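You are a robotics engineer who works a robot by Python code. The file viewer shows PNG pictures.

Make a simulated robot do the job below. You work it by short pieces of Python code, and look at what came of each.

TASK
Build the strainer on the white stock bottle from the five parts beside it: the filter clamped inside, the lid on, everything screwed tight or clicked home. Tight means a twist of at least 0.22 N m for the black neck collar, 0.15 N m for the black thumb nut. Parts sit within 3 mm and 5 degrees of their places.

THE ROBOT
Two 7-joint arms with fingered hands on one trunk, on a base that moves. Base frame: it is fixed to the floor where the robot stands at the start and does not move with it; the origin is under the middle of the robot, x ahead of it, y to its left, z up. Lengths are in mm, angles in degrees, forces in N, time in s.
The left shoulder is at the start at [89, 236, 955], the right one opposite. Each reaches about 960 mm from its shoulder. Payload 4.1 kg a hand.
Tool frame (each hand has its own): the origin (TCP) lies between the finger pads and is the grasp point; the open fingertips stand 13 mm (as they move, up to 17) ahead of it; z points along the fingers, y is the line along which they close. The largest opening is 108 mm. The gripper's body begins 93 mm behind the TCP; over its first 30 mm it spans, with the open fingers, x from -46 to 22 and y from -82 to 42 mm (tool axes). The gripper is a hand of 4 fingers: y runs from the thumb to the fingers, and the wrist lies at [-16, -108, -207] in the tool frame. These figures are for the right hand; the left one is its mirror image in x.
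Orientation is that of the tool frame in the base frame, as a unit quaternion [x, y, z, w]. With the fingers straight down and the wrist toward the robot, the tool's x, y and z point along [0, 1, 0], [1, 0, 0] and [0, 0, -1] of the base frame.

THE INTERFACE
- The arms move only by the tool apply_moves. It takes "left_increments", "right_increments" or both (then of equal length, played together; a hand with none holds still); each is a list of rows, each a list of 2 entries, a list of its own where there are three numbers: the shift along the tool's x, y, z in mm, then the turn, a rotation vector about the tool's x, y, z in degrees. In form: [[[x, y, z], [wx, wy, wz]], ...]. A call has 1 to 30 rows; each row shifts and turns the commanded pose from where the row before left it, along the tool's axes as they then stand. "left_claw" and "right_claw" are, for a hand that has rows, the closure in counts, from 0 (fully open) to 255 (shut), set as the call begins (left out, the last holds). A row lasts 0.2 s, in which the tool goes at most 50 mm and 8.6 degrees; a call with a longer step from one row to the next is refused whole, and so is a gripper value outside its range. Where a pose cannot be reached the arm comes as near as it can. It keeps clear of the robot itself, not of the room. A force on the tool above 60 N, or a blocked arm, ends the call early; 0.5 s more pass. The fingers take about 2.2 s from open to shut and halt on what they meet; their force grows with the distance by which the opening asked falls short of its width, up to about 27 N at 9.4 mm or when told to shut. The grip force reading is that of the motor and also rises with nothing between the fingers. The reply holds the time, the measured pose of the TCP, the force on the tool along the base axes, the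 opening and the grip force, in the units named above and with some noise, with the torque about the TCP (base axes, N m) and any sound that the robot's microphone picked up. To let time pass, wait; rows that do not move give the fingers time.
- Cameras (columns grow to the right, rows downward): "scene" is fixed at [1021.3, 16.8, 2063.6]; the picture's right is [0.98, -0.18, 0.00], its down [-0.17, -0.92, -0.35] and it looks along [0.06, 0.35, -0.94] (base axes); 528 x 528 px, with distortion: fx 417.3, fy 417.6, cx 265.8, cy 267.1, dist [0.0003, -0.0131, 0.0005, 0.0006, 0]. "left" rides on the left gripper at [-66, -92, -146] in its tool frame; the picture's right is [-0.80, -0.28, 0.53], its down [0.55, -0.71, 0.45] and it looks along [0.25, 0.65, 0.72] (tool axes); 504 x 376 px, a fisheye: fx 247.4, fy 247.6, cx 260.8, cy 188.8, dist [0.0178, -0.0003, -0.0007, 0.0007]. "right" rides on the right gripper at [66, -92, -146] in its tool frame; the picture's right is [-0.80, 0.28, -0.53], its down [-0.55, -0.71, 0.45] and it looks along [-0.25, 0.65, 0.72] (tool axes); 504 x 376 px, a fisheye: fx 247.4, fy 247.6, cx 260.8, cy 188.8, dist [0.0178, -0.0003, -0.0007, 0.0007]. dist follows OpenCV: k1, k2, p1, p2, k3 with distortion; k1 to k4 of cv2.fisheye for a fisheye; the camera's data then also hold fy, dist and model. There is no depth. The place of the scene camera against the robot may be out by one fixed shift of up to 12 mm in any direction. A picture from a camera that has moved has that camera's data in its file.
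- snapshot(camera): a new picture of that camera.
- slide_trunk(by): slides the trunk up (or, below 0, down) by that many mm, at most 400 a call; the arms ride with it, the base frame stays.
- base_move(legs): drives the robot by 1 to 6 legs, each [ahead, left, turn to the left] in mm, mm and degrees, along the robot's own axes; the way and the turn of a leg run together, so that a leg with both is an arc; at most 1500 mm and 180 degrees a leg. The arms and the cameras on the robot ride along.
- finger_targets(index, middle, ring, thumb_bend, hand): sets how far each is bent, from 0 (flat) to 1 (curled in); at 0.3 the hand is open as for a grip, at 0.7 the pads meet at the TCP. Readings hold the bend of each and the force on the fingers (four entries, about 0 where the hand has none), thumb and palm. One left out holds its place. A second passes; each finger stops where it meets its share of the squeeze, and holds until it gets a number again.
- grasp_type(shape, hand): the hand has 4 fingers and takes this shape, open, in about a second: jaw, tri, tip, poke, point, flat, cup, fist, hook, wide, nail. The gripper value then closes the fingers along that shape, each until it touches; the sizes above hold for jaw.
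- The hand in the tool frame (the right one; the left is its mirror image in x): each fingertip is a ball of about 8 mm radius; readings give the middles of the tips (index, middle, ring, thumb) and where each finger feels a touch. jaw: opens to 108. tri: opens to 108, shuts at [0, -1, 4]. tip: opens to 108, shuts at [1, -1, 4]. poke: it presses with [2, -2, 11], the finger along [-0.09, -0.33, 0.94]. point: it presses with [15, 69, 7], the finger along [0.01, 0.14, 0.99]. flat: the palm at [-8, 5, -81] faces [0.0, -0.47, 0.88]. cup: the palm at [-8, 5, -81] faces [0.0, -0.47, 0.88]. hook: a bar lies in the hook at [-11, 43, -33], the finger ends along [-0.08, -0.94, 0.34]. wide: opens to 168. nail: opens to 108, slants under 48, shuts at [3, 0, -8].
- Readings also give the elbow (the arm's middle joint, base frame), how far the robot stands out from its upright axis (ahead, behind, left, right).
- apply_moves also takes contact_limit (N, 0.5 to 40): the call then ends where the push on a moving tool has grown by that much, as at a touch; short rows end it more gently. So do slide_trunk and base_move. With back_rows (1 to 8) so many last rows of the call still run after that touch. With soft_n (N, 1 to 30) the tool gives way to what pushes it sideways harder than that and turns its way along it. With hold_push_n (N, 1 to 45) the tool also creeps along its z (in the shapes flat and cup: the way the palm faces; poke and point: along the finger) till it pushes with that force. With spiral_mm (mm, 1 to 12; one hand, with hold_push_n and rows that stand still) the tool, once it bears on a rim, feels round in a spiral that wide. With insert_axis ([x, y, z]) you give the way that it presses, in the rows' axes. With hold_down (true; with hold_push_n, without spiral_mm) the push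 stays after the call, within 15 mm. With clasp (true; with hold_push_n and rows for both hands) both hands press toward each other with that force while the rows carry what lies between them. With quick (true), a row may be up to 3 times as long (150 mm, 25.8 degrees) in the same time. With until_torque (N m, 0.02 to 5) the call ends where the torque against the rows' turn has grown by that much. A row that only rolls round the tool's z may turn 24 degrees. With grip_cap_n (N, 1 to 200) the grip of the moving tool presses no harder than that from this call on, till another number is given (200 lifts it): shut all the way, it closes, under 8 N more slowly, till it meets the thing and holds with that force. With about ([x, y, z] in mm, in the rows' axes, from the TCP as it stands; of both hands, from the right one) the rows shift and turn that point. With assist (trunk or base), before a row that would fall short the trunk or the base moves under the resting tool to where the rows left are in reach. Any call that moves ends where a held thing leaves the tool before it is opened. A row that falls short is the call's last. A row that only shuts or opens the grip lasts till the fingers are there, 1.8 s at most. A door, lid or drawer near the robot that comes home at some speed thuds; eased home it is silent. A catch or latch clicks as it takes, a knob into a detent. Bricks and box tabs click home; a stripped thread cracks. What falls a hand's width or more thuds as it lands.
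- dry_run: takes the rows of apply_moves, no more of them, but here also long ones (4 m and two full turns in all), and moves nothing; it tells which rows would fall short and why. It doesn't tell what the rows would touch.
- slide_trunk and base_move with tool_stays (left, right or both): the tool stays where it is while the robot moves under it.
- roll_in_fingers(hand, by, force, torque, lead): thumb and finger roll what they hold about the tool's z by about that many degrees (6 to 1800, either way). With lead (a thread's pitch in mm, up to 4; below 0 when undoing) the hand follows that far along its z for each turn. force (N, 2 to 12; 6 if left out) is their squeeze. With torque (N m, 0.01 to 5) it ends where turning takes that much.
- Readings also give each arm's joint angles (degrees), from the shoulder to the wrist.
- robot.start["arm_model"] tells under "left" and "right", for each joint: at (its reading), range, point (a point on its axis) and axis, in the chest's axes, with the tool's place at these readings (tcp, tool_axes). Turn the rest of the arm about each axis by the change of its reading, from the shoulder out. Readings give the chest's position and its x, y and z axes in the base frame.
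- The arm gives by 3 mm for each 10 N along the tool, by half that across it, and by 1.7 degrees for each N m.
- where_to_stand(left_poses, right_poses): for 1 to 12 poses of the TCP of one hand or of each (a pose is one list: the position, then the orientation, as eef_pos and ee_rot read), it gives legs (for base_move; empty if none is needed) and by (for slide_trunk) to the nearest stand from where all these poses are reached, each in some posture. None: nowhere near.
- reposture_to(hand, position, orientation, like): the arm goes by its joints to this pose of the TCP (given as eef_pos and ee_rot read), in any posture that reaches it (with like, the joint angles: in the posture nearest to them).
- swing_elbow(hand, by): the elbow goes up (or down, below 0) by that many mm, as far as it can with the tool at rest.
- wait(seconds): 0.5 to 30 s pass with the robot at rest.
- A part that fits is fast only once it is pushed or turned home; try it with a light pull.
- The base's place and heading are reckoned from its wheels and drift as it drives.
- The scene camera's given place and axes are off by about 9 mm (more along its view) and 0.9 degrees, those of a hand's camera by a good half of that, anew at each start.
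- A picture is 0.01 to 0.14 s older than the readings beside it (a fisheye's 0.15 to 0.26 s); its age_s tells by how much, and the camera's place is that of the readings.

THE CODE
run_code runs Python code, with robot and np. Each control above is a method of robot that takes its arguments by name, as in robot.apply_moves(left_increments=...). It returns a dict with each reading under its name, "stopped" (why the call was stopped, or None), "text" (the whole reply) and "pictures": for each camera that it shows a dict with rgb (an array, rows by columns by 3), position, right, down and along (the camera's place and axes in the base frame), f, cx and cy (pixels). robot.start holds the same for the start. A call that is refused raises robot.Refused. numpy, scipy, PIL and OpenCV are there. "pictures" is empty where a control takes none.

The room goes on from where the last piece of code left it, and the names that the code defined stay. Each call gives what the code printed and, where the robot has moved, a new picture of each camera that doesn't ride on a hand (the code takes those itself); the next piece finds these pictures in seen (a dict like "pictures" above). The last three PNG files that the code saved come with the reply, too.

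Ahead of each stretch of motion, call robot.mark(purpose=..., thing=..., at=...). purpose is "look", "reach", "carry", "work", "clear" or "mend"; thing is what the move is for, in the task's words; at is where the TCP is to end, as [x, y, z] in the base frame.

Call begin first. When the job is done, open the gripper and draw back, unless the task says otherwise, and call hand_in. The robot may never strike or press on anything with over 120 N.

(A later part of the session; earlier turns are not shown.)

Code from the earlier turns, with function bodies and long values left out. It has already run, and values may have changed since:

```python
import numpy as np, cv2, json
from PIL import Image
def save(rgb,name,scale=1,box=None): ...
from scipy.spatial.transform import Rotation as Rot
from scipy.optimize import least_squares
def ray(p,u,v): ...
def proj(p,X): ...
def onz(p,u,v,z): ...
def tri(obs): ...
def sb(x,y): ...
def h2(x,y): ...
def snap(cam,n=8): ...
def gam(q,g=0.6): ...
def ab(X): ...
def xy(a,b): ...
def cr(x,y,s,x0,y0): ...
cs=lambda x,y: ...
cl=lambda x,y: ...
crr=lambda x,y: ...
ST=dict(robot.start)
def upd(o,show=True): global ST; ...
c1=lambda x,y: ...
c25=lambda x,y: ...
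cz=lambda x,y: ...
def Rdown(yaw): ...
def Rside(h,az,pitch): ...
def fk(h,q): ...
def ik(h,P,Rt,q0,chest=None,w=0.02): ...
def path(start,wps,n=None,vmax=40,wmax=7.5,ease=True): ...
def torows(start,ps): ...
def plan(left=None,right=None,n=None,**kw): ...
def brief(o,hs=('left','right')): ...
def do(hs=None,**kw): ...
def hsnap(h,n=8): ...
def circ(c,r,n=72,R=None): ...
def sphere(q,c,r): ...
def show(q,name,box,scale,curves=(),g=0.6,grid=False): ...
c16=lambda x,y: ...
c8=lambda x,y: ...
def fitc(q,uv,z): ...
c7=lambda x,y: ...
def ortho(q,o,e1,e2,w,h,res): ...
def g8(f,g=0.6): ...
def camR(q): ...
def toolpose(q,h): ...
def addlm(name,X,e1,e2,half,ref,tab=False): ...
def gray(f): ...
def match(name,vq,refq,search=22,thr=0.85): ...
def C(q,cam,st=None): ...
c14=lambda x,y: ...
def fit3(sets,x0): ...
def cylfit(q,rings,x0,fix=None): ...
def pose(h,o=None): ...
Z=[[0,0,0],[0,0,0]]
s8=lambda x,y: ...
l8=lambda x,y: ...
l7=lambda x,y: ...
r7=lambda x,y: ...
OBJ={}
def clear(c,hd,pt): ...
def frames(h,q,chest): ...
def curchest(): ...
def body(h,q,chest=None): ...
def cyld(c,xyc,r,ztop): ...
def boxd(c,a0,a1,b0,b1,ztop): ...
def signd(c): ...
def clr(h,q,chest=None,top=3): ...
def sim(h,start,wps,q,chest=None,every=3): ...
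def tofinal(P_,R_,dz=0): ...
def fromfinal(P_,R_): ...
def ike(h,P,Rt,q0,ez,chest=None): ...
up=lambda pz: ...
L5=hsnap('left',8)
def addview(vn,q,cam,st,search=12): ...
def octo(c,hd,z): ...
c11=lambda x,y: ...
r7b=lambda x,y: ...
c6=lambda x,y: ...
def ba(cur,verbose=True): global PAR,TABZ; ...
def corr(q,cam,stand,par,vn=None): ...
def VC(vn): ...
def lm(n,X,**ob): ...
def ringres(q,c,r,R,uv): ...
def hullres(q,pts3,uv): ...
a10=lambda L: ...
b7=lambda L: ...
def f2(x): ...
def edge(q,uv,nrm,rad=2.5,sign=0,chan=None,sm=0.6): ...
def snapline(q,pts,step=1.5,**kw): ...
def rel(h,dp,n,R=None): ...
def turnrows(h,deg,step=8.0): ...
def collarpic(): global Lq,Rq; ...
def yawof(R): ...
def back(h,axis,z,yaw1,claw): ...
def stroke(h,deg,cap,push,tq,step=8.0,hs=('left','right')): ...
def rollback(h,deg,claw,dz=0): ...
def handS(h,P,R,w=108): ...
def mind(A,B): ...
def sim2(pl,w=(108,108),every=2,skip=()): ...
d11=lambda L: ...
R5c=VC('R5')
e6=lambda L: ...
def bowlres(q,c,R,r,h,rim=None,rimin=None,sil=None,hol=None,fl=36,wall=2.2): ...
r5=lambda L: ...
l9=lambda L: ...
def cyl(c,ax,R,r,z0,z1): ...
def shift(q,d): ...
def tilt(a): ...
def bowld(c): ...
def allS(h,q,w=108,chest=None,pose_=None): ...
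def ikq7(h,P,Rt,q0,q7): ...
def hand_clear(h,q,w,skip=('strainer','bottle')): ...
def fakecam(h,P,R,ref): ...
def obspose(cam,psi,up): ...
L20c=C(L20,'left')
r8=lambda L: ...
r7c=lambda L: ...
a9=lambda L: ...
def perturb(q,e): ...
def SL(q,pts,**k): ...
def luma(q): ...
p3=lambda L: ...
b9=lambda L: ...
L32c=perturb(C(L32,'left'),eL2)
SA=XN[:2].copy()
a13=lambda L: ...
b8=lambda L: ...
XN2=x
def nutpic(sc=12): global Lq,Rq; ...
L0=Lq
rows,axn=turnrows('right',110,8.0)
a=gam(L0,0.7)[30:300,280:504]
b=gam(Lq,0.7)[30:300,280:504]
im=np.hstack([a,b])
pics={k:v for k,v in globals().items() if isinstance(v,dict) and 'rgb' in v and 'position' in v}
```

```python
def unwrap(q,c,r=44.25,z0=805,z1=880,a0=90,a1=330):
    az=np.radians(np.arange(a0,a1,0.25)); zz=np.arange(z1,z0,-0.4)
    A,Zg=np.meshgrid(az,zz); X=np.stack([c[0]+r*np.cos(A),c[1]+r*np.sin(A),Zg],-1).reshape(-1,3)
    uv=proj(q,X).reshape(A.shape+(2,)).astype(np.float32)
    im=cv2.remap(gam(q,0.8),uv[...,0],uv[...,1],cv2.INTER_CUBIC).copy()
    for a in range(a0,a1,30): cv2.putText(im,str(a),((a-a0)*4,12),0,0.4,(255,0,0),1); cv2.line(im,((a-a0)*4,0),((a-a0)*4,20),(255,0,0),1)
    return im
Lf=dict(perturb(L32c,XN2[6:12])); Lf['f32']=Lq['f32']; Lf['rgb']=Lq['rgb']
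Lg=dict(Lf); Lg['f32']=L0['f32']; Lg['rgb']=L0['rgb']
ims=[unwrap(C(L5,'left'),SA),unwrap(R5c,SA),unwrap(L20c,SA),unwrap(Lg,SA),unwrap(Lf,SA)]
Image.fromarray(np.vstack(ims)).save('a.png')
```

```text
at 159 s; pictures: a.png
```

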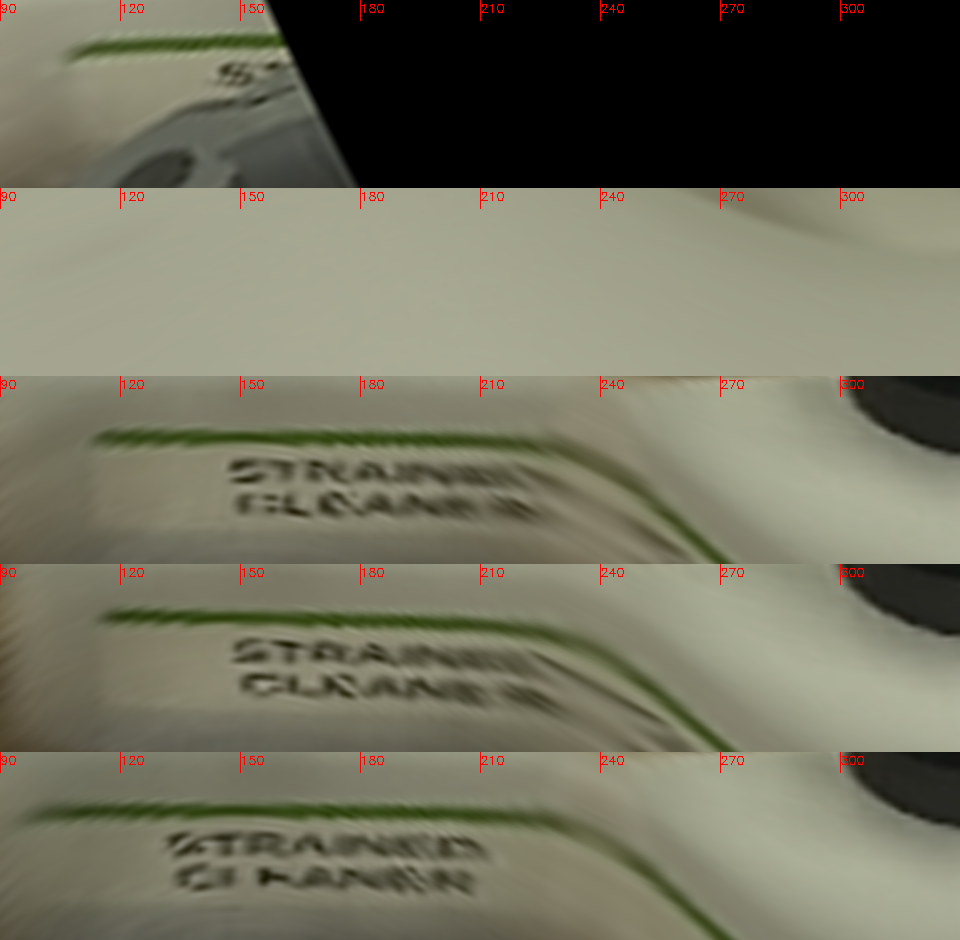

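```python
from scipy.spatial.transform import Slerp
Pr,Rr=pose('right'); RH=Rside('right',95,25); PH=np.array([1421.,256,856]); zH=RH.apply([0,0,1])
sl=Slerp([0,1],Rot.concatenate([Rr,RH]))
wr=[(Pr+[0,-14,22],sl(0.08)),(np.array([1424,160,1020.]),sl(0.5)),(np.array([1428,158,935.]),sl(0.88)),(PH-70*zH,RH)]
pr=path((Pr,Rr),wr,vmax=36,wmax=7.0); rr=torows((Pr,Rr),pr)
rr+=[[[0,0,v],[0,0,0]] for v in (18,20,18,10,4)]
Pl,Rl=pose('left'); print(Pl,yawof(Rl))
RN=Rdown(8); sl2=Slerp([0,1],Rot.concatenate([Rl,RN]))
wl=[(np.array([1345,365,1030.]),sl2(0.35)),(np.array([1400,285,1052.]),sl2(0.85)),(np.array([1421.7,254.3,1040.]),RN)]
rl=torows((Pl,Rl),path((Pl,Rl),wl,n=10))
print(len(rr),len(rl))
n=len(rr); rl=[Z]*(n-len(rl))+rl
PL1={'left_increments':rl,'right_increments':rr}
sim2(PL1,w=(50,108),every=1,skip=('filter',))
print(robot.dry_run(**PL1)['text'][:600])
```

```text
[1319.44  397.24  981.52] 6.750050294319133
18 10
0 LR 67 | l [1319  397  982] q[ 76  52 -92 134  20 -94 123] elbz 1191 [('yellow', 66), ('sign', 69)] | r [1423  247 1030] q[  70   22  -51   90   34 -107   86] elbz 1104 [('strainer', 35), ('wall', 78)]
1 LR 86 | l [1319  397  982] q[ 76  52 -92 134  20 -94 123] elbz 1191 [('yellow', 66), ('sign', 69)] | r [1423  230 1037] q[  67   25  -47   94   36 -102   84] elbz 1095 [('strainer', 41), ('wall', 83)]
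2 LR 105 | l [1319  397  982] q[ 76  52 -92 134  20 -94 123] elbz 1191 [('yellow', 66), ('sign', 69)] | r [1423  210 1035] q[ 63  29 -43  97  38 -97  81] elbz 1081 [('strainer', 42), ('wall', 88)]
3 LR 131 | l [1319  397  982] q[ 76  52 -92 134  20 -94 123] elbz 1191 [('yellow', 66), ('sign', 69)] | r [1423  188 1032] q[ 59  32 -38  99  41 -91  78] elbz 1066 [('strainer', 46), ('wall', 93)]
4 LR 158 | l [1319  397  982] q[ 76  52 -92 134  20 -94 123] elbz 1191 [('yellow', 66), ('sign', 69)] | r [1424  171 1027] q[ 55  34 -34 100  45 -85  73] elbz 1053 [('strainer', 53), ('wall', 98)]
5 LR 182 | l [1319  397  982] q[ 76  52 -92 134  20 -94 123] elbz 1191 [('yellow', 66), ('sign', 69)] | r [1424  161 1022] q[ 52  35 -31  99  49 -79  69] elbz 1039 [('strainer', 59), ('wall', 99)]
6 LR 199 | l [1319  397  982] q[ 76  52 -92 134  20 -94 123] elbz 1191 [('yellow', 66), ('sign', 69)] | r [1424  159 1013] q[ 49  35 -28  98  53 -74  65] elbz 1025 [('strainer', 58), ('wall', 97)]
7 LR 206 | l [1319  397  982] q[ 76  52 -92 134  20 -94 123] elbz 1191 [('yellow', 66), ('sign', 69)] | r [1426  159  997] q[ 46  35 -25  96  58 -68  59] elbz 1009 [('strainer', 57), ('wall', 95)]
8 LR 206 | l [1323  393  992] q[ 77  52 -90 133  24 -94 122] elbz 1200 [('yellow', 75), ('sign', 75)] | r [1427  158  975] q[ 44  33 -23  92  64 -63  51] elbz 992 [('strainer', 59), ('bottle', 86)]
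9 LR 208 | l [1332  382 1012] q[ 80  51 -87 131  31 -94 120] elbz 1218 [('yellow', 88), ('sign', 88)] | r [1428  158  951] q[ 41  32 -20  88  71 -60  42] elbz 978 [('strainer', 61), ('bottle', 78)]
10 LR 212 | l [1342  369 1027] q[ 83  50 -85 128  37 -93 117] elbz 1231 [('strainer', 81), ('sign', 98)] | r [1428  160  927] q[ 40  29 -18  82  79 -58  32] elbz 966 [('strainer', 60), ('bottle', 64)]
11 LR 206 | l [1352  355 1035] q[ 85  47 -84 124  42 -92 115] elbz 1239 [('strainer', 70), ('wall', 99)] | r [1427  180  900] q[ 39  26 -16  77  84 -57  24] elbz 952 [('bottle', 39), ('strainer', 56)]
12 LR 197 | l [1365  337 1042] q[ 87  45 -82 119  46 -92 113] elbz 1245 [('strainer', 60), ('wall', 93)] | r [1427  193  886] q[ 39  24 -16  74  86 -57  19] elbz 946 [('bottle', 27), ('table', 49)]
13 LR 182 | l [1377  318 1048] q[ 88  42 -82 113  50 -91 110] elbz 1250 [('strainer', 53), ('wall', 87)] | r [1425  209  878] q[ 38  22 -17  75  85 -56  20] elbz 940 [('bottle', 17), ('table', 41)]
14 LR 167 | l [1391  299 1051] q[ 90  38 -81 107  53 -91 107] elbz 1254 [('strainer', 42), ('wall', 81)] | r [1424  227  870] q[ 38  21 -18  75  83 -54  20] elbz 934 [('bottle', 10), ('table', 32)]
15 LR 139 | l [1403  281 1052] q[ 91  35 -81 101  56 -90 104] elbz 1255 [('strainer', 33), ('wall', 76)] | r [1422  243  862] q[ 37  20 -19  76  82 -53  21] elbz 929 [('bottle', 7), ('table', 25)]
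16 LR 118 | l [1416  263 1045] q[ 92  31 -81  94  58 -89 101] elbz 1251 [('strainer', 27), ('wall', 70)] | r [1421  252  858] q[ 37  19 -19  76  81 -52  21] elbz 926 [('bottle', 7), ('table', 21)]
17 LR 109 | l [1422  254 1040] q[ 92  29 -81  91  58 -88 100] elbz 1249 [('strainer', 27), ('wall', 67)] | r [1421  256  856] q[ 37  18 -19  76  81 -52  21] elbz 925 [('bottle', 7), ('table', 19)]
every row is in reach
left fingertips at the last pose, as now bent (base frame): [[1482.0, 254.0, 1036.0], [1483.0, 272.0, 1036.0], [1412.0, 280.0, 1100.0], [1361.0, 253.0, 1038.0]]
right fingertips at the last pose, as now bent (base frame): [[1436.0, 263.0, 861.0], [1437.0, 256.0, 845.0], [1424.0, 179.0, 861.0], [1400.0, 255.0, 853.0]]
at 159 s; pictures: scene
```

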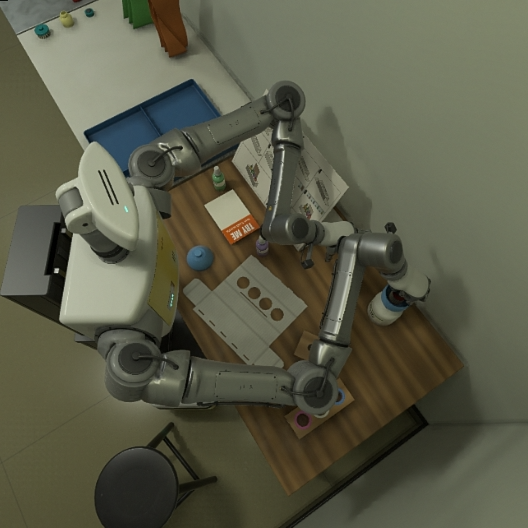

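```python
robot.mark(purpose='clear',thing='black thumb nut',at=[1423,254.5,1015])
o=upd(robot.grasp_type(shape='jaw',hand='right'),False); brief(o,['right'])
robot.mark(purpose='reach',thing='black thumb nut',at=[1421.7,254.3,1040])
o=upd(robot.grasp_type(shape='tip',hand='left'),False); brief(o,['left'])
nutpic()
```

```text
t 159.5 stopped: None
right [1422.3  253.8 1014.4] yaw -34.8 z [0.002, 0.005, -1.0] F [-0.3, 0.2, 0.5] T [0.01, 0.0, 0.01] w 105.0 grip 0.1 ff [0.0, 0.0, 0.1, 0.0, 0.0, 0.0]
   q [70.2, 20.2, -53.3, 89.1, 32.2, -108.5, 87.8] elbow [1114.6, 56.9, 1101.8] tips [[8.6, 59.3, 5.0], [-8.6, 58.8, 4.4], [-28.8, 51.8, 2.1], [-6.9, -60.8, 2.0]]
t 160.4 stopped: None
left [1319.7  398.3  982. ] yaw 6.8 z [0.319, -0.12, -0.94] F [-0.4, 0.3, -1.8] T [0.01, -0.05, -0.01] w 106.0 grip 0.1 ff [0.1, 0.0, 0.0, 0.0, 0.0, 0.0]
   q [76.0, 52.2, -91.5, 134.4, 19.9, -94.8, 123.2] elbow [1189.3, 761.0, 1193.0] tips [[0.5, 61.0, 3.4], [9.7, -3.7, -46.7], [27.3, -8.0, -60.2], [6.7, -61.2, 1.9]]
[1422.26  254.08 1014.44]
at 160 s; pictures: scene, l.png, r.png
```

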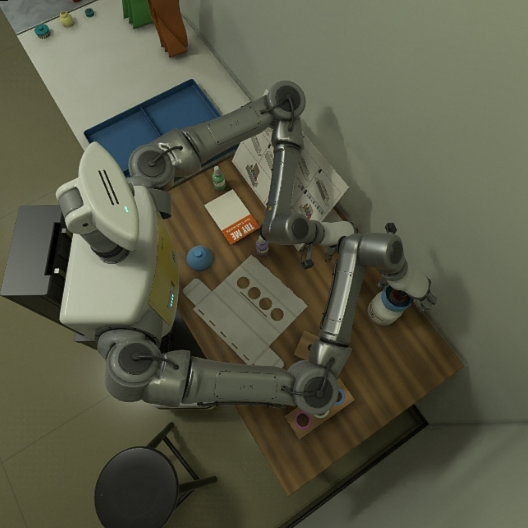

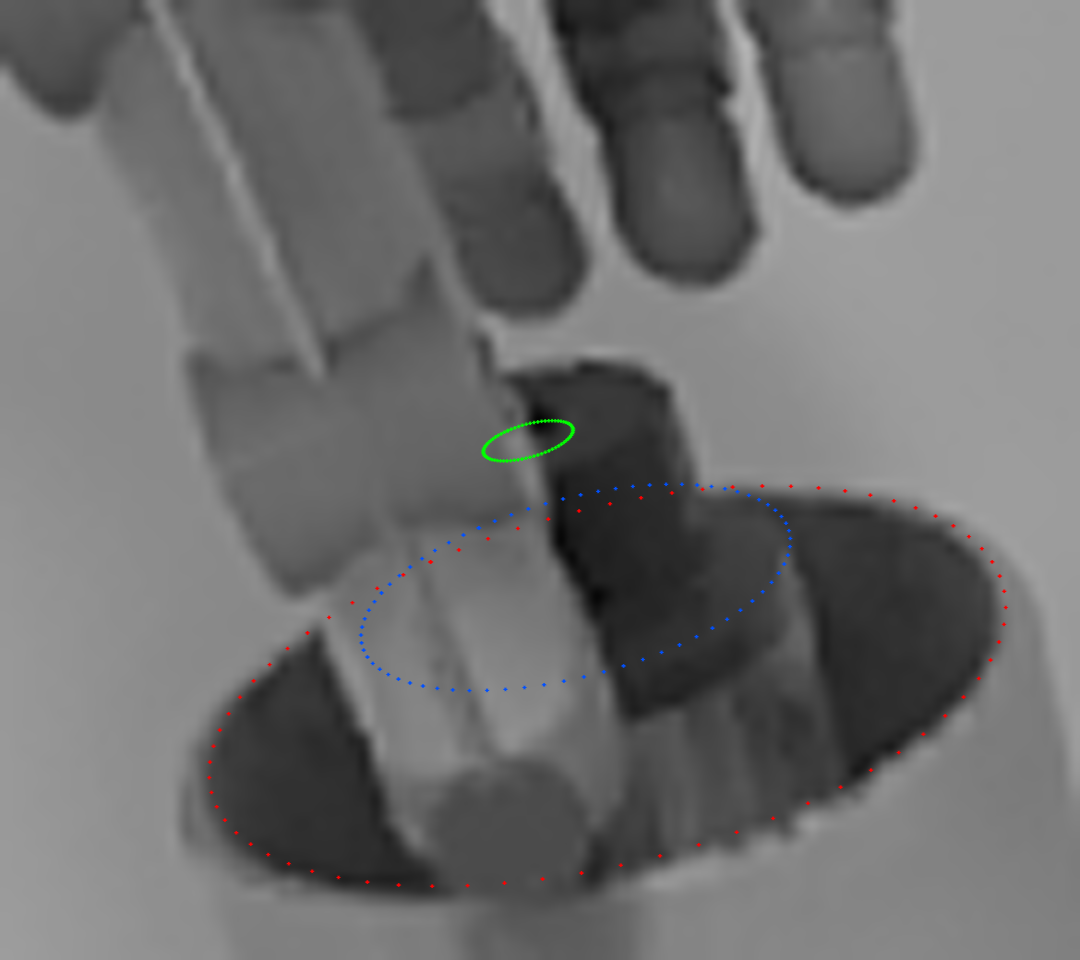

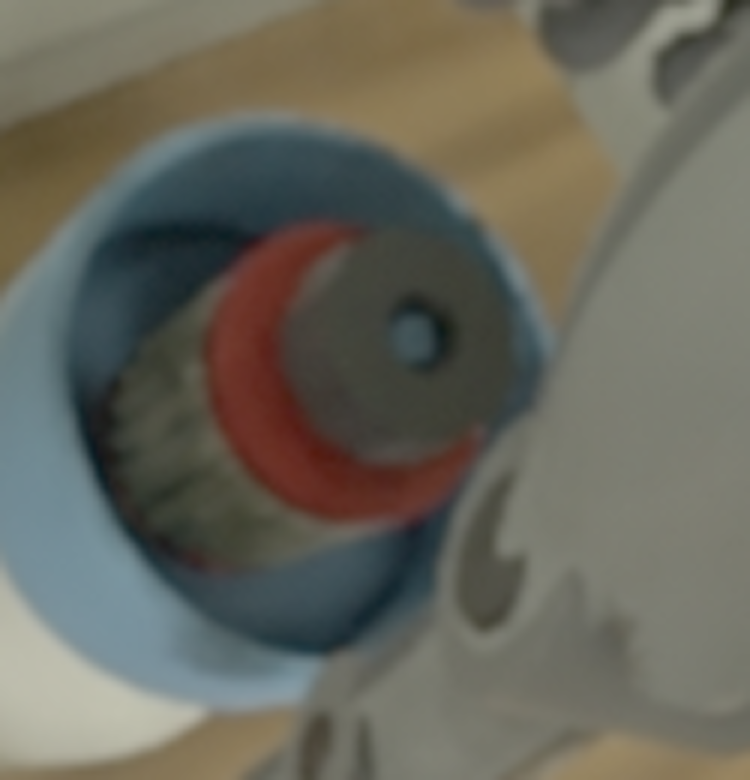

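```python
Pr,Rr=pose('right'); sl=Slerp([0,1],Rot.concatenate([Rr,RH]))
wr=[(Pr+[0,-14,22],sl(0.08)),(np.array([1424,165,1018.]),sl(0.5)),(np.array([1428,165,935.]),sl(0.88)),(PH-70*zH,RH)]
rr=torows((Pr,Rr),path((Pr,Rr),wr,vmax=36,wmax=7.0))+[[[0,0,v],[0,0,0]] for v in (18,20,18,10,4)]
Pl,Rl=pose('left'); sl2=Slerp([0,1],Rot.concatenate([Rl,RN]))
wl=[(np.array([1345,365,1030.]),sl2(0.35)),(np.array([1400,285,1050.]),sl2(0.85)),(np.array([1421.7,254.3,1038.]),RN)]
rl=torows((Pl,Rl),path((Pl,Rl),wl,n=10)); rl=[Z]*(len(rr)-len(rl))+rl
robot.mark(purpose='reach',thing='white stock bottle',at=PH.tolist())
o=do(left_increments=rl,right_increments=rr,left_claw=135,right_claw=0)
L33=hsnap('left',8); R33=hsnap('right',8)
Image.fromarray(cv2.resize(gam(L33,0.7),None,fx=2,fy=2,interpolation=cv2.INTER_CUBIC)).save('a.png')
Image.fromarray(cv2.resize(gam(R33,0.7),None,fx=2,fy=2,interpolation=cv2.INTER_CUBIC)).save('b.png')
```

```text
t 164.5 stopped: None
left [1419.9  252.3 1039. ] yaw 8.1 z [-0.003, 0.003, -1.0] F [-0.4, -0.6, -0.3] T [0.04, -0.02, -0.03] w 51.1 grip 0.1 ff [0.0, 0.0, 0.1, 0.0, 0.1, 0.0]
   q [91.6, 29.4, -80.7, 91.8, 58.1, -88.7, 100.4] elbow [1219.2, 585.5, 1251.9] tips [[-0.6, 33.0, 3.6], [10.2, -4.0, -51.4], [26.4, -8.3, -60.1], [2.9, -34.4, 2.9]]
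right [1421.7  253.9  855.4] yaw 4.6 z [-0.07, 0.903, -0.423] F [-0.3, -0.1, -0.8] T [-0.01, -0.02, 0.0] w 104.0 grip 0.0 ff [0.0, 0.0, 0.0, 0.0, 0.1, 0.0]
   q [37.0, 20.5, -22.3, 76.9, 82.3, -49.1, 22.3] elbow [984.5, 9.3, 934.0] tips [[8.7, 59.1, 3.8], [-9.5, 60.9, 5.3], [-28.2, 61.5, 0.5], [-6.4, -61.1, 1.5]]
  > left joints allow a turn about the tool's z of: [140.0, -80.0]
  > right joints allow a turn about the tool's z of: [110.0, -40.0]
at 165 s; pictures: scene, a.png, b.png
```

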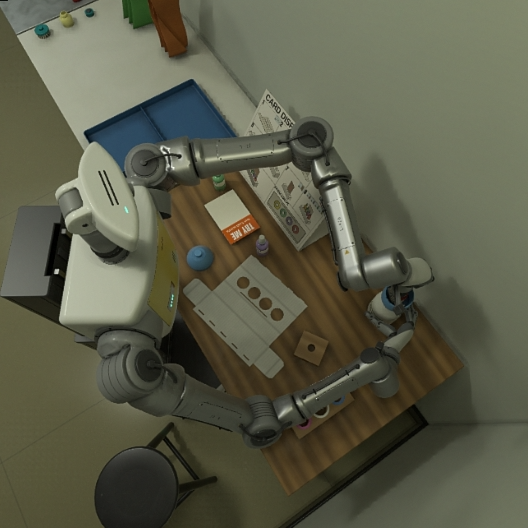

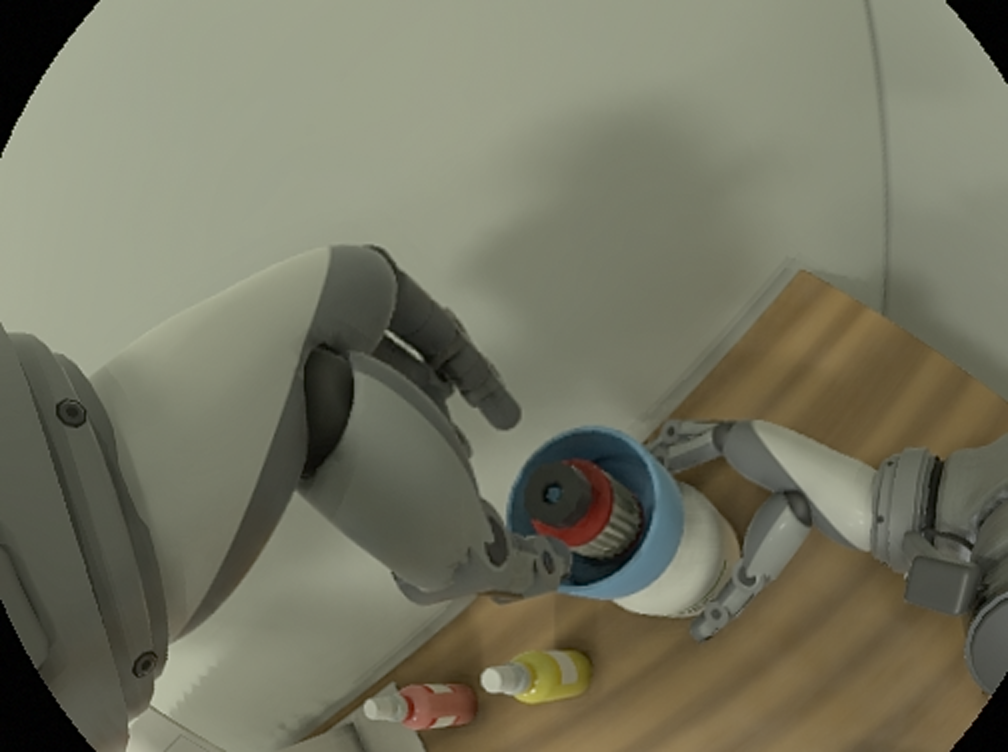

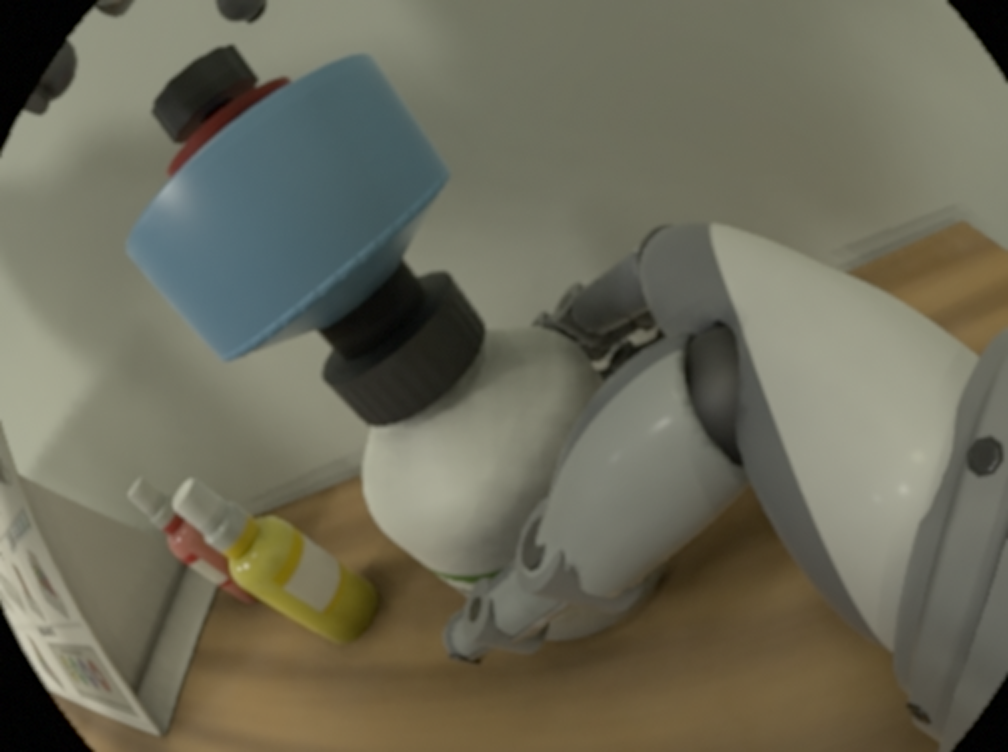

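```python
robot.mark(purpose='work',thing='white stock bottle',at=[1421.5,255.5,855])
o=do(right_increments=[[[0,0,1.5],[0,0,0]],Z,Z,Z],right_claw=255,grip_cap_n=14,hs=['left','right'])
L34=hsnap('left',12); R34=hsnap('right',12)
L34c=C(L34,'left'); R34c=C(R34,'right')
show(L34c,'a.png',(240,195,360,315),8,[circ([1421.7,254.3,990],36.6),circ([1421.7,254.3,998.5],19.5),circ([1421.7,254.3,1013.5],13.5)],g=0.6)
show(R34c,'b.png',(40,0,240,200),5,[circ([1421.7,254.3,990],39.25),circ([1421.7,254.3,998.5],19.5),circ([1421.7,254.3,1013.5],13.5),circ([1421.7,254.3,952.3],39.25)],g=0.6)
```

```text
t 166.6 stopped: None
left [1421.9  252.8 1038.4] yaw 8.1 z [-0.002, 0.001, -1.0] F [-0.5, 0.8, -0.7] T [-0.01, -0.01, 0.01] w 51.1 grip 0.0 ff [0.0, 0.1, 0.0, 0.0, 0.0, 0.0]
   q [91.5, 29.5, -80.8, 91.8, 57.8, -88.5, 100.5] elbow [1218.8, 589.2, 1251.4] tips [[-0.6, 33.0, 3.6], [10.2, -4.0, -51.4], [26.4, -8.3, -60.1], [2.9, -34.4, 2.9]]
right [1422.1  256.5  854.7] yaw 4.6 z [-0.071, 0.904, -0.422] F [1.5, 0.1, 0.4] T [0.06, 0.04, 0.01] w 93.2 grip 13.8 ff [8.0, 5.2, 0.0, 0.0, 11.9, 0.0]
   q [37.0, 20.3, -22.5, 76.9, 82.1, -48.9, 22.5] elbow [984.2, 9.9, 930.4] tips [[7.4, 53.0, 5.9], [-9.5, 47.5, 4.0], [-27.4, 47.9, 0.3], [-5.9, -53.7, 3.0]]
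  > left_mean force: [0.14, 0.07, 0.03]
  > right_mean force: [0.17, -0.13, 0.27]
  > right_touch: [[9.7, 40.2, -14.8], [-9.6, 42.3, 2.9], -, [-5.6, -46.7, 4.1]]
  > right joints allow a turn about the tool's z of: [110.0, -50.0]
at 167 s; pictures: scene, a.png, b.png
```

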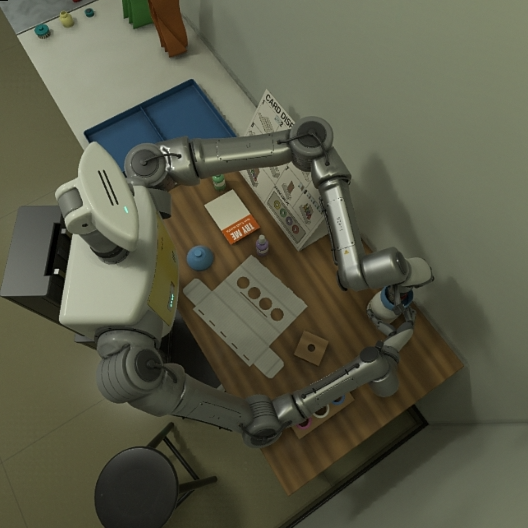

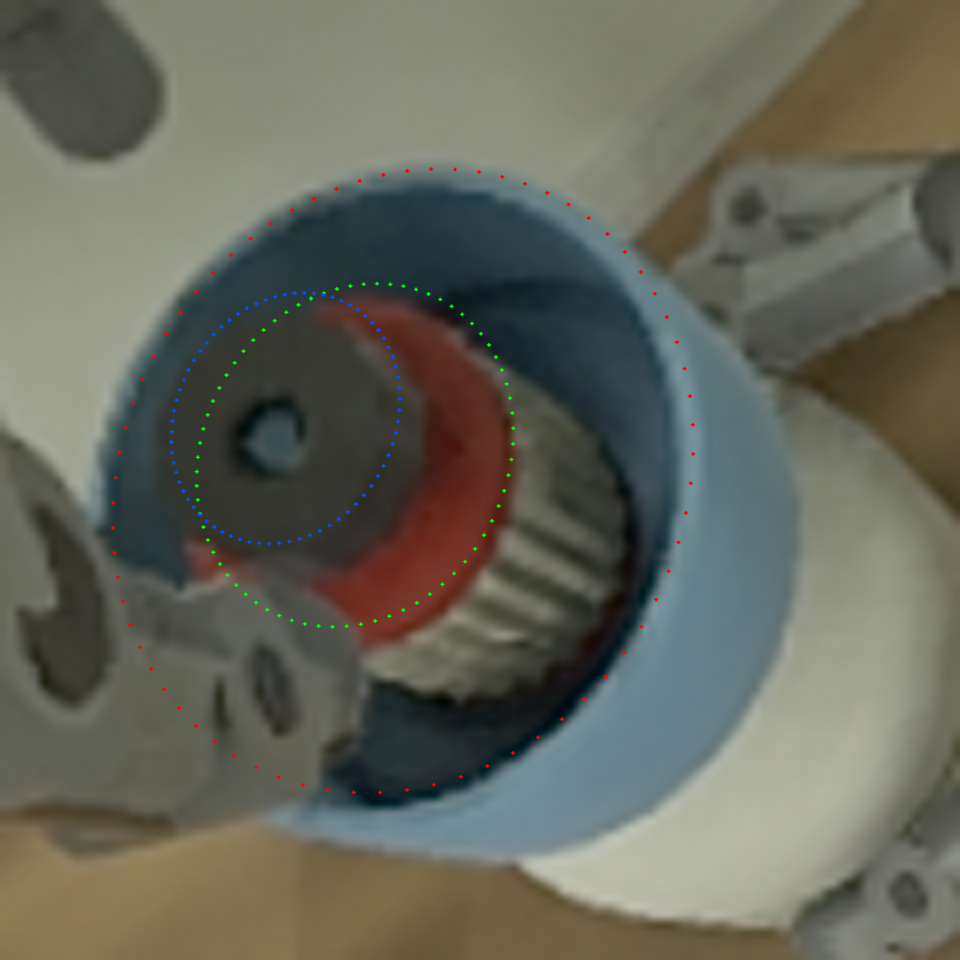

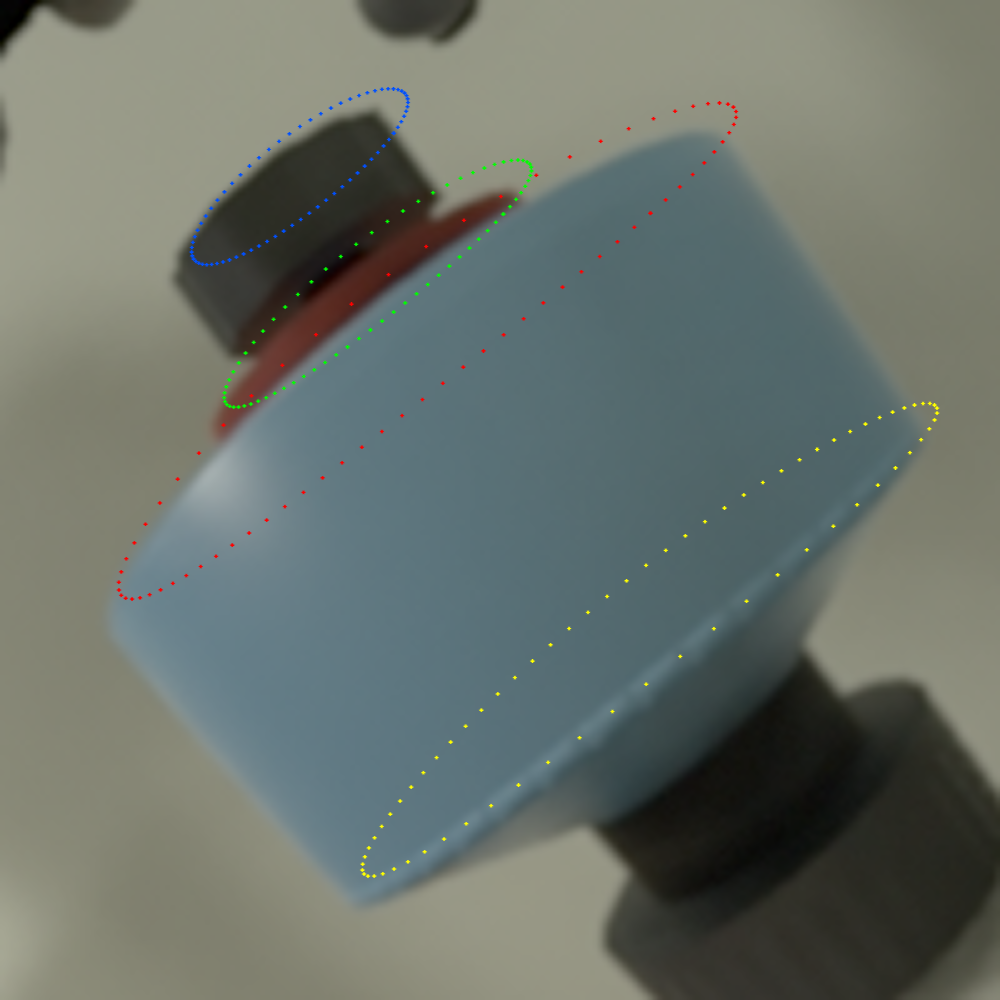

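```python
l=lambda pts:[cr(x,y,8,240,195) for x,y in pts]; r_=lambda pts:[cr(x,y,5,40,0) for x,y in pts]
eL=SL(L34c,l([(113,480),(150,375),(230,270),(330,205),(440,188),(550,232),(635,325),(672,440),(660,565),(605,680),(520,760),(430,802),(370,808)]),step=2.5)
eRb=np.vstack([SL(R34c,r_([(735,160),(905,400)]),step=2.5),SL(R34c,r_([(120,640),(340,890)]),step=2.5),SL(R34c,r_([(550,183),(620,152),(690,133)]),step=2.5),SL(R34c,r_([(115,580),(150,520),(200,460)]),step=2.5)])
eRn=np.vstack([SL(R34c,r_([(387,125),(428,185)]),step=1.5),SL(R34c,r_([(182,290),(222,343)]),step=1.5),SL(R34c,r_([(190,235),(235,185),(290,143),(340,120)]),step=2)])
I=Rot.identity(); up=np.array([0,0,1.])
def f(x):
    c=x[:3]; Rp=perturb(R34c,np.r_[0,0,x[3],0,0,0])
    return np.r_[ringres(L34c,c,36.6,I,eL),hullres(Rp,cyl(c,up,I,39.25,-37.7,0),eRb),hullres(Rp,cyl(c,up,I,x[4],x[5]-10.8,x[5]),eRn)]
s=least_squares(f,[1420.5,255,990,0,13.5,23.5],loss='soft_l1',f_scale=0.4); print(np.round(s.x,2),np.sqrt(np.mean(s.fun**2)))
s1=least_squares(lambda x:ringres(L34c,x,36.6,I,eL),[1420.5,255,990],loss='soft_l1',f_scale=0.4); print('left only',np.round(s1.x,2),np.sqrt(np.mean(s1.fun**2)))
c=s.x[:3]; Rp=perturb(R34c,np.r_[0,0,s.x[3],0,0,0])
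show(L34c,'a.png',(240,195,360,315),8,[circ(c,36.6),circ(c+[0,0,8.5],19.5),circ(c+[0,0,s.x[5]],s.x[4]),circ(c+[0,0,22],3.5)],g=0.5)
show(Rp,'b.png',(60,0,170,110),9,[circ(c,39.25),circ(c+[0,0,8.5],19.5),circ(c+[0,0,s.x[5]],s.x[4]),circ(c+[0,0,s.x[5]-10.8],s.x[4])],g=0.5)
Pl,Rl=pose('left'); print('left',Pl,'nut top in tool',Rl.inv().apply(c+[0,0,s.x[5]]-Pl))
```

```text
[1419.21  255.76  993.24    4.84   13.41   24.26] 0.4637039311616814
left only [1419.35  255.67  993.14] 0.3508584549298114
left [1421.41  253.36 1038.18] nut top in tool [ 2.66 -1.8  20.68]
at 167 s; pictures: a.png, b.png
```

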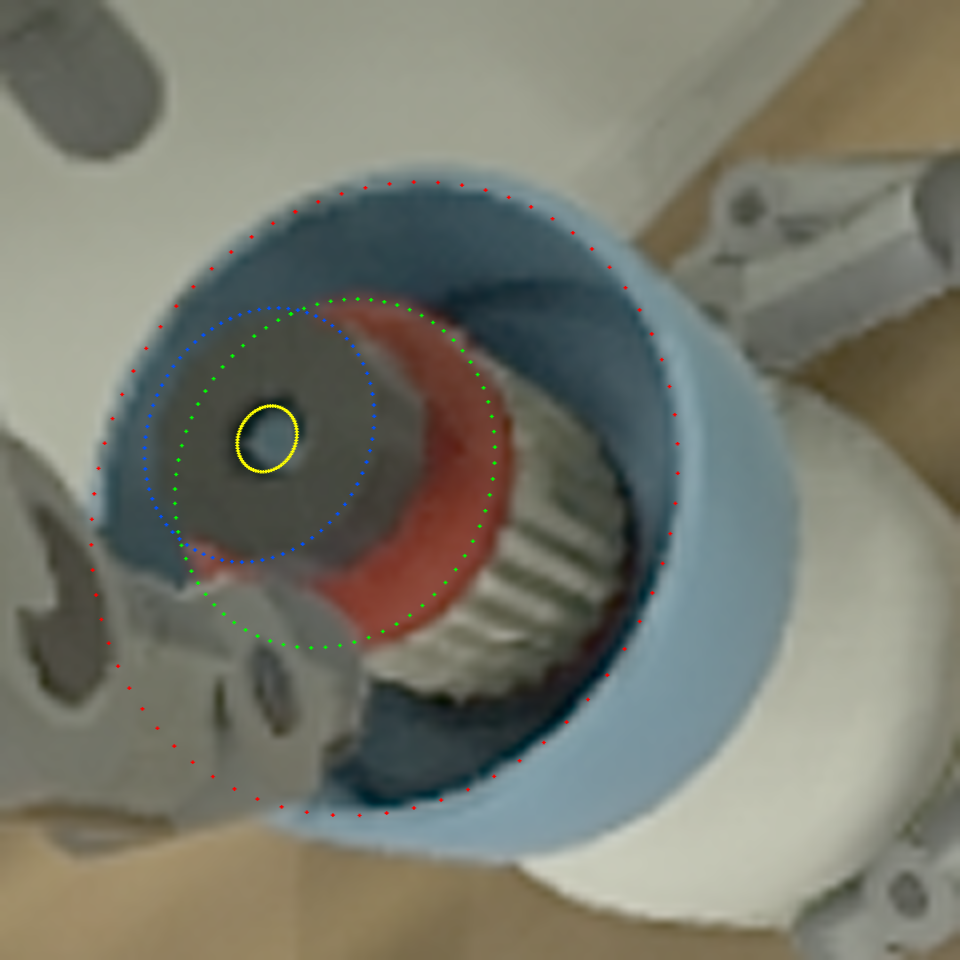

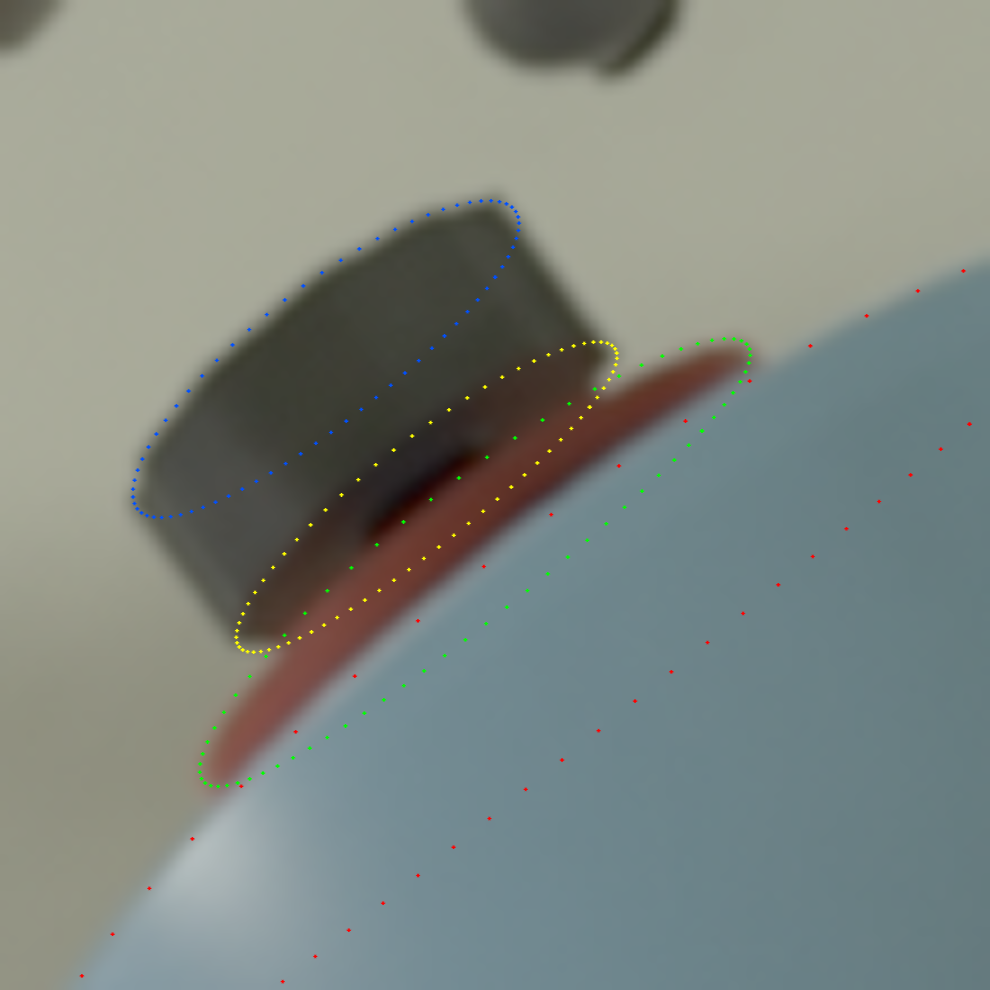

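```python
def sph(q,c,r,n=60):
    d=np.array(c)-q['position']; d/=np.linalg.norm(d); a=np.cross(d,[0,0,1.]); a/=np.linalg.norm(a); b=np.cross(d,a); t=np.linspace(0,2*np.pi,n)
    return np.array(c)+r*(np.outer(np.cos(t),a)+np.outer(np.sin(t),b))
Pl,Rl=toolpose(L34,'left'); tips=np.array(ST['left_fingertips']); TW=Pl+Rl.apply(tips); print(Pl,TW)
cN=s.x[:3].copy(); dzR=s.x[3]; Rp=perturb(R34c,np.r_[0,0,dzR,0,0,0])
show(Rp,'b.png',(0,0,170,110),6,[sph(Rp,TW[0],8),sph(Rp,TW[3],8),circ(cN+[0,0,24.26],13.4)],g=0.5)
show(L34c,'a.png',(215,180,330,310),8,[sph(L34c,TW[0],8),sph(L34c,TW[3],8)],g=0.5)
```

```text
[1421.41  253.36 1038.18] [[1454.16  257.36 1034.51]
 [1416.14  262.87 1089.6 ]
 [1409.65  278.31 1098.32]
 [1386.93  251.45 1035.35]]
at 167 s; pictures: b.png, a.png
```

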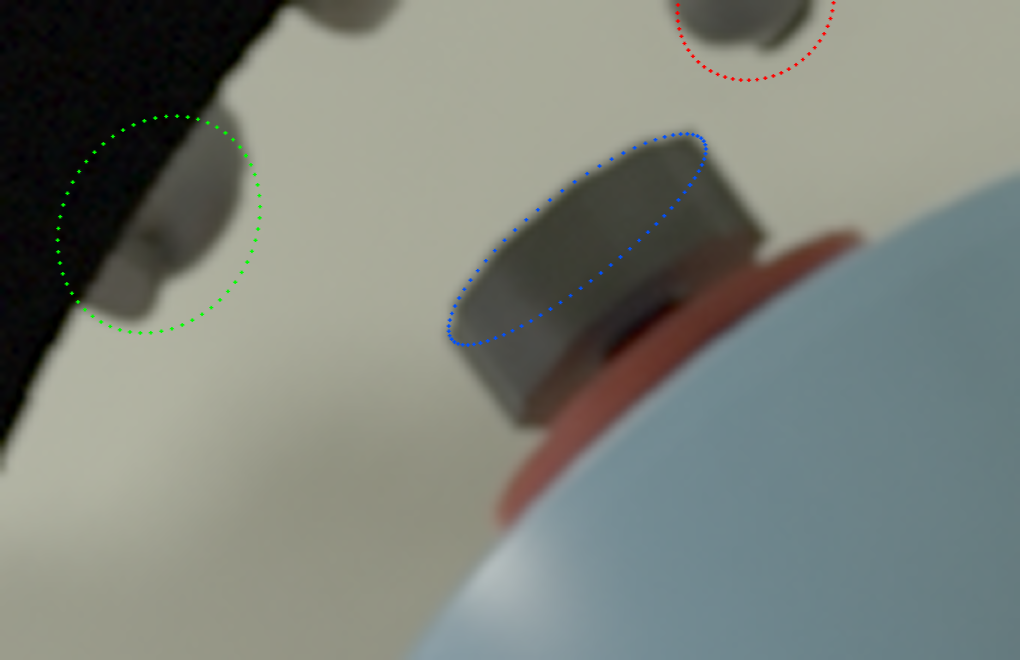

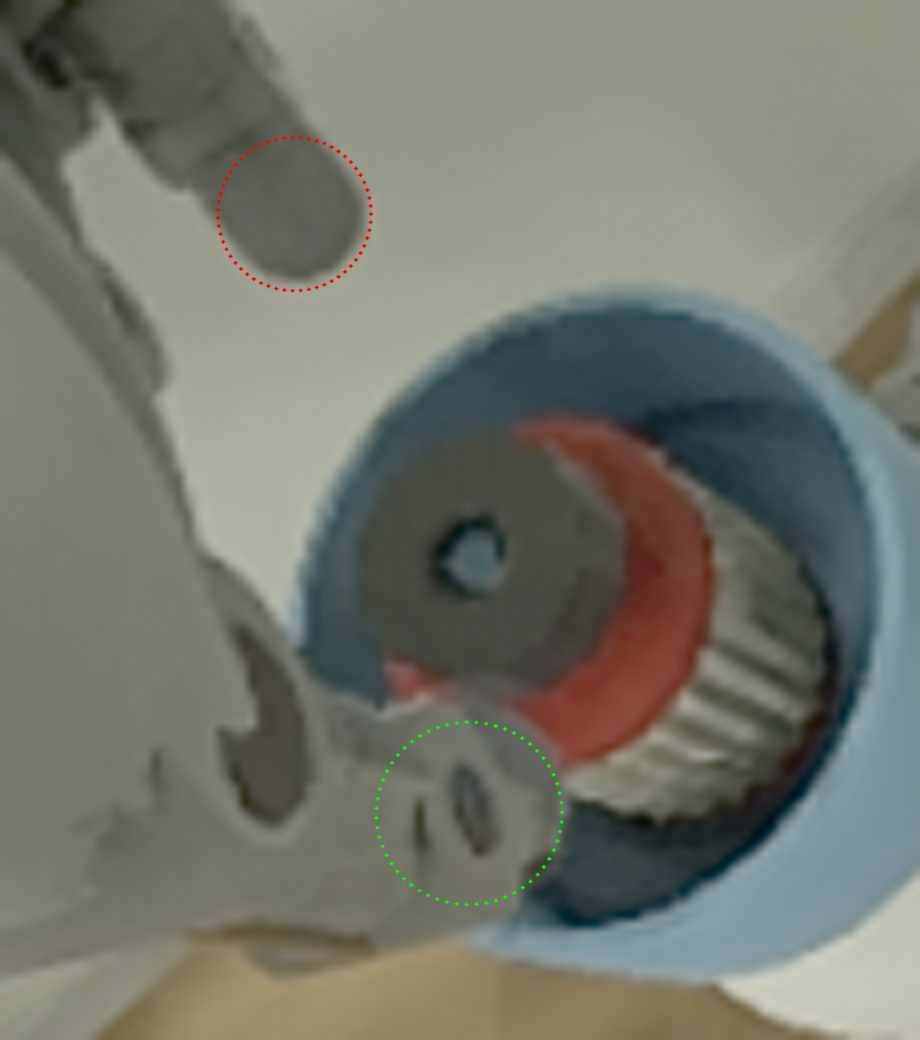

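```python
tgt=np.array([1420.5,255.8,1016.8])
robot.mark(purpose='reach',thing='black thumb nut',at=tgt.tolist())
o=do(**plan(left=[(tgt,RN)],n=4),left_claw=165)
def nut2(tag=None):
    global La,Ra
    La=hsnap('left',10); Ra=hsnap('right',10); Lc=C(La,'left'); Rp=perturb(C(Ra,'right'),np.r_[0,0,dzR,0,0,0])
    Pl,Rl=toolpose(La,'left'); tips=np.array(ST['left_fingertips']); TW=Pl+Rl.apply(tips); print('left TCP',np.round(Pl,2),'yaw %.1f'%yawof(Rl))
    show(Rp,'b.png',(20,0,180,120),6,[circ(cN,39.25),circ(cN+[0,0,8.3],19.5),circ(cN+[0,0,24.26],13.4)],g=0.5)
    show(Lc,'a.png',(205,180,335,310),7,[np.array([Pl+Rl.apply([0,-0.5,z])]) for z in (1,)],g=0.5)
nut2()
```

```text
t 167.9 stopped: None
left [1421.4  256.3 1016.9] yaw 8.1 z [-0.002, 0.001, -1.0] F [-0.2, 0.2, -0.2] T [0.01, -0.01, 0.01] w 36.2 grip 0.0 ff [0.0, 0.0, 0.0, 0.1, 0.0, 0.1]
   q [89.5, 29.3, -81.7, 92.3, 55.9, -87.7, 101.5] elbow [1221.0, 590.5, 1237.7] tips [[-0.6, 26.3, 3.8], [9.6, -4.0, -51.0], [26.4, -8.3, -60.1], [1.8, -26.8, 2.1]]
  > right_touch: [[9.0, 40.6, -15.8], [-10.4, 41.9, 4.4], -, [-6.0, -46.1, 4.3]]
  > left joints allow a turn about the tool's z of: [140.0, -80.0]
left TCP [1421.11  255.04 1016.29] yaw 8.0
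at 168 s; pictures: scene, b.png, a.png
```

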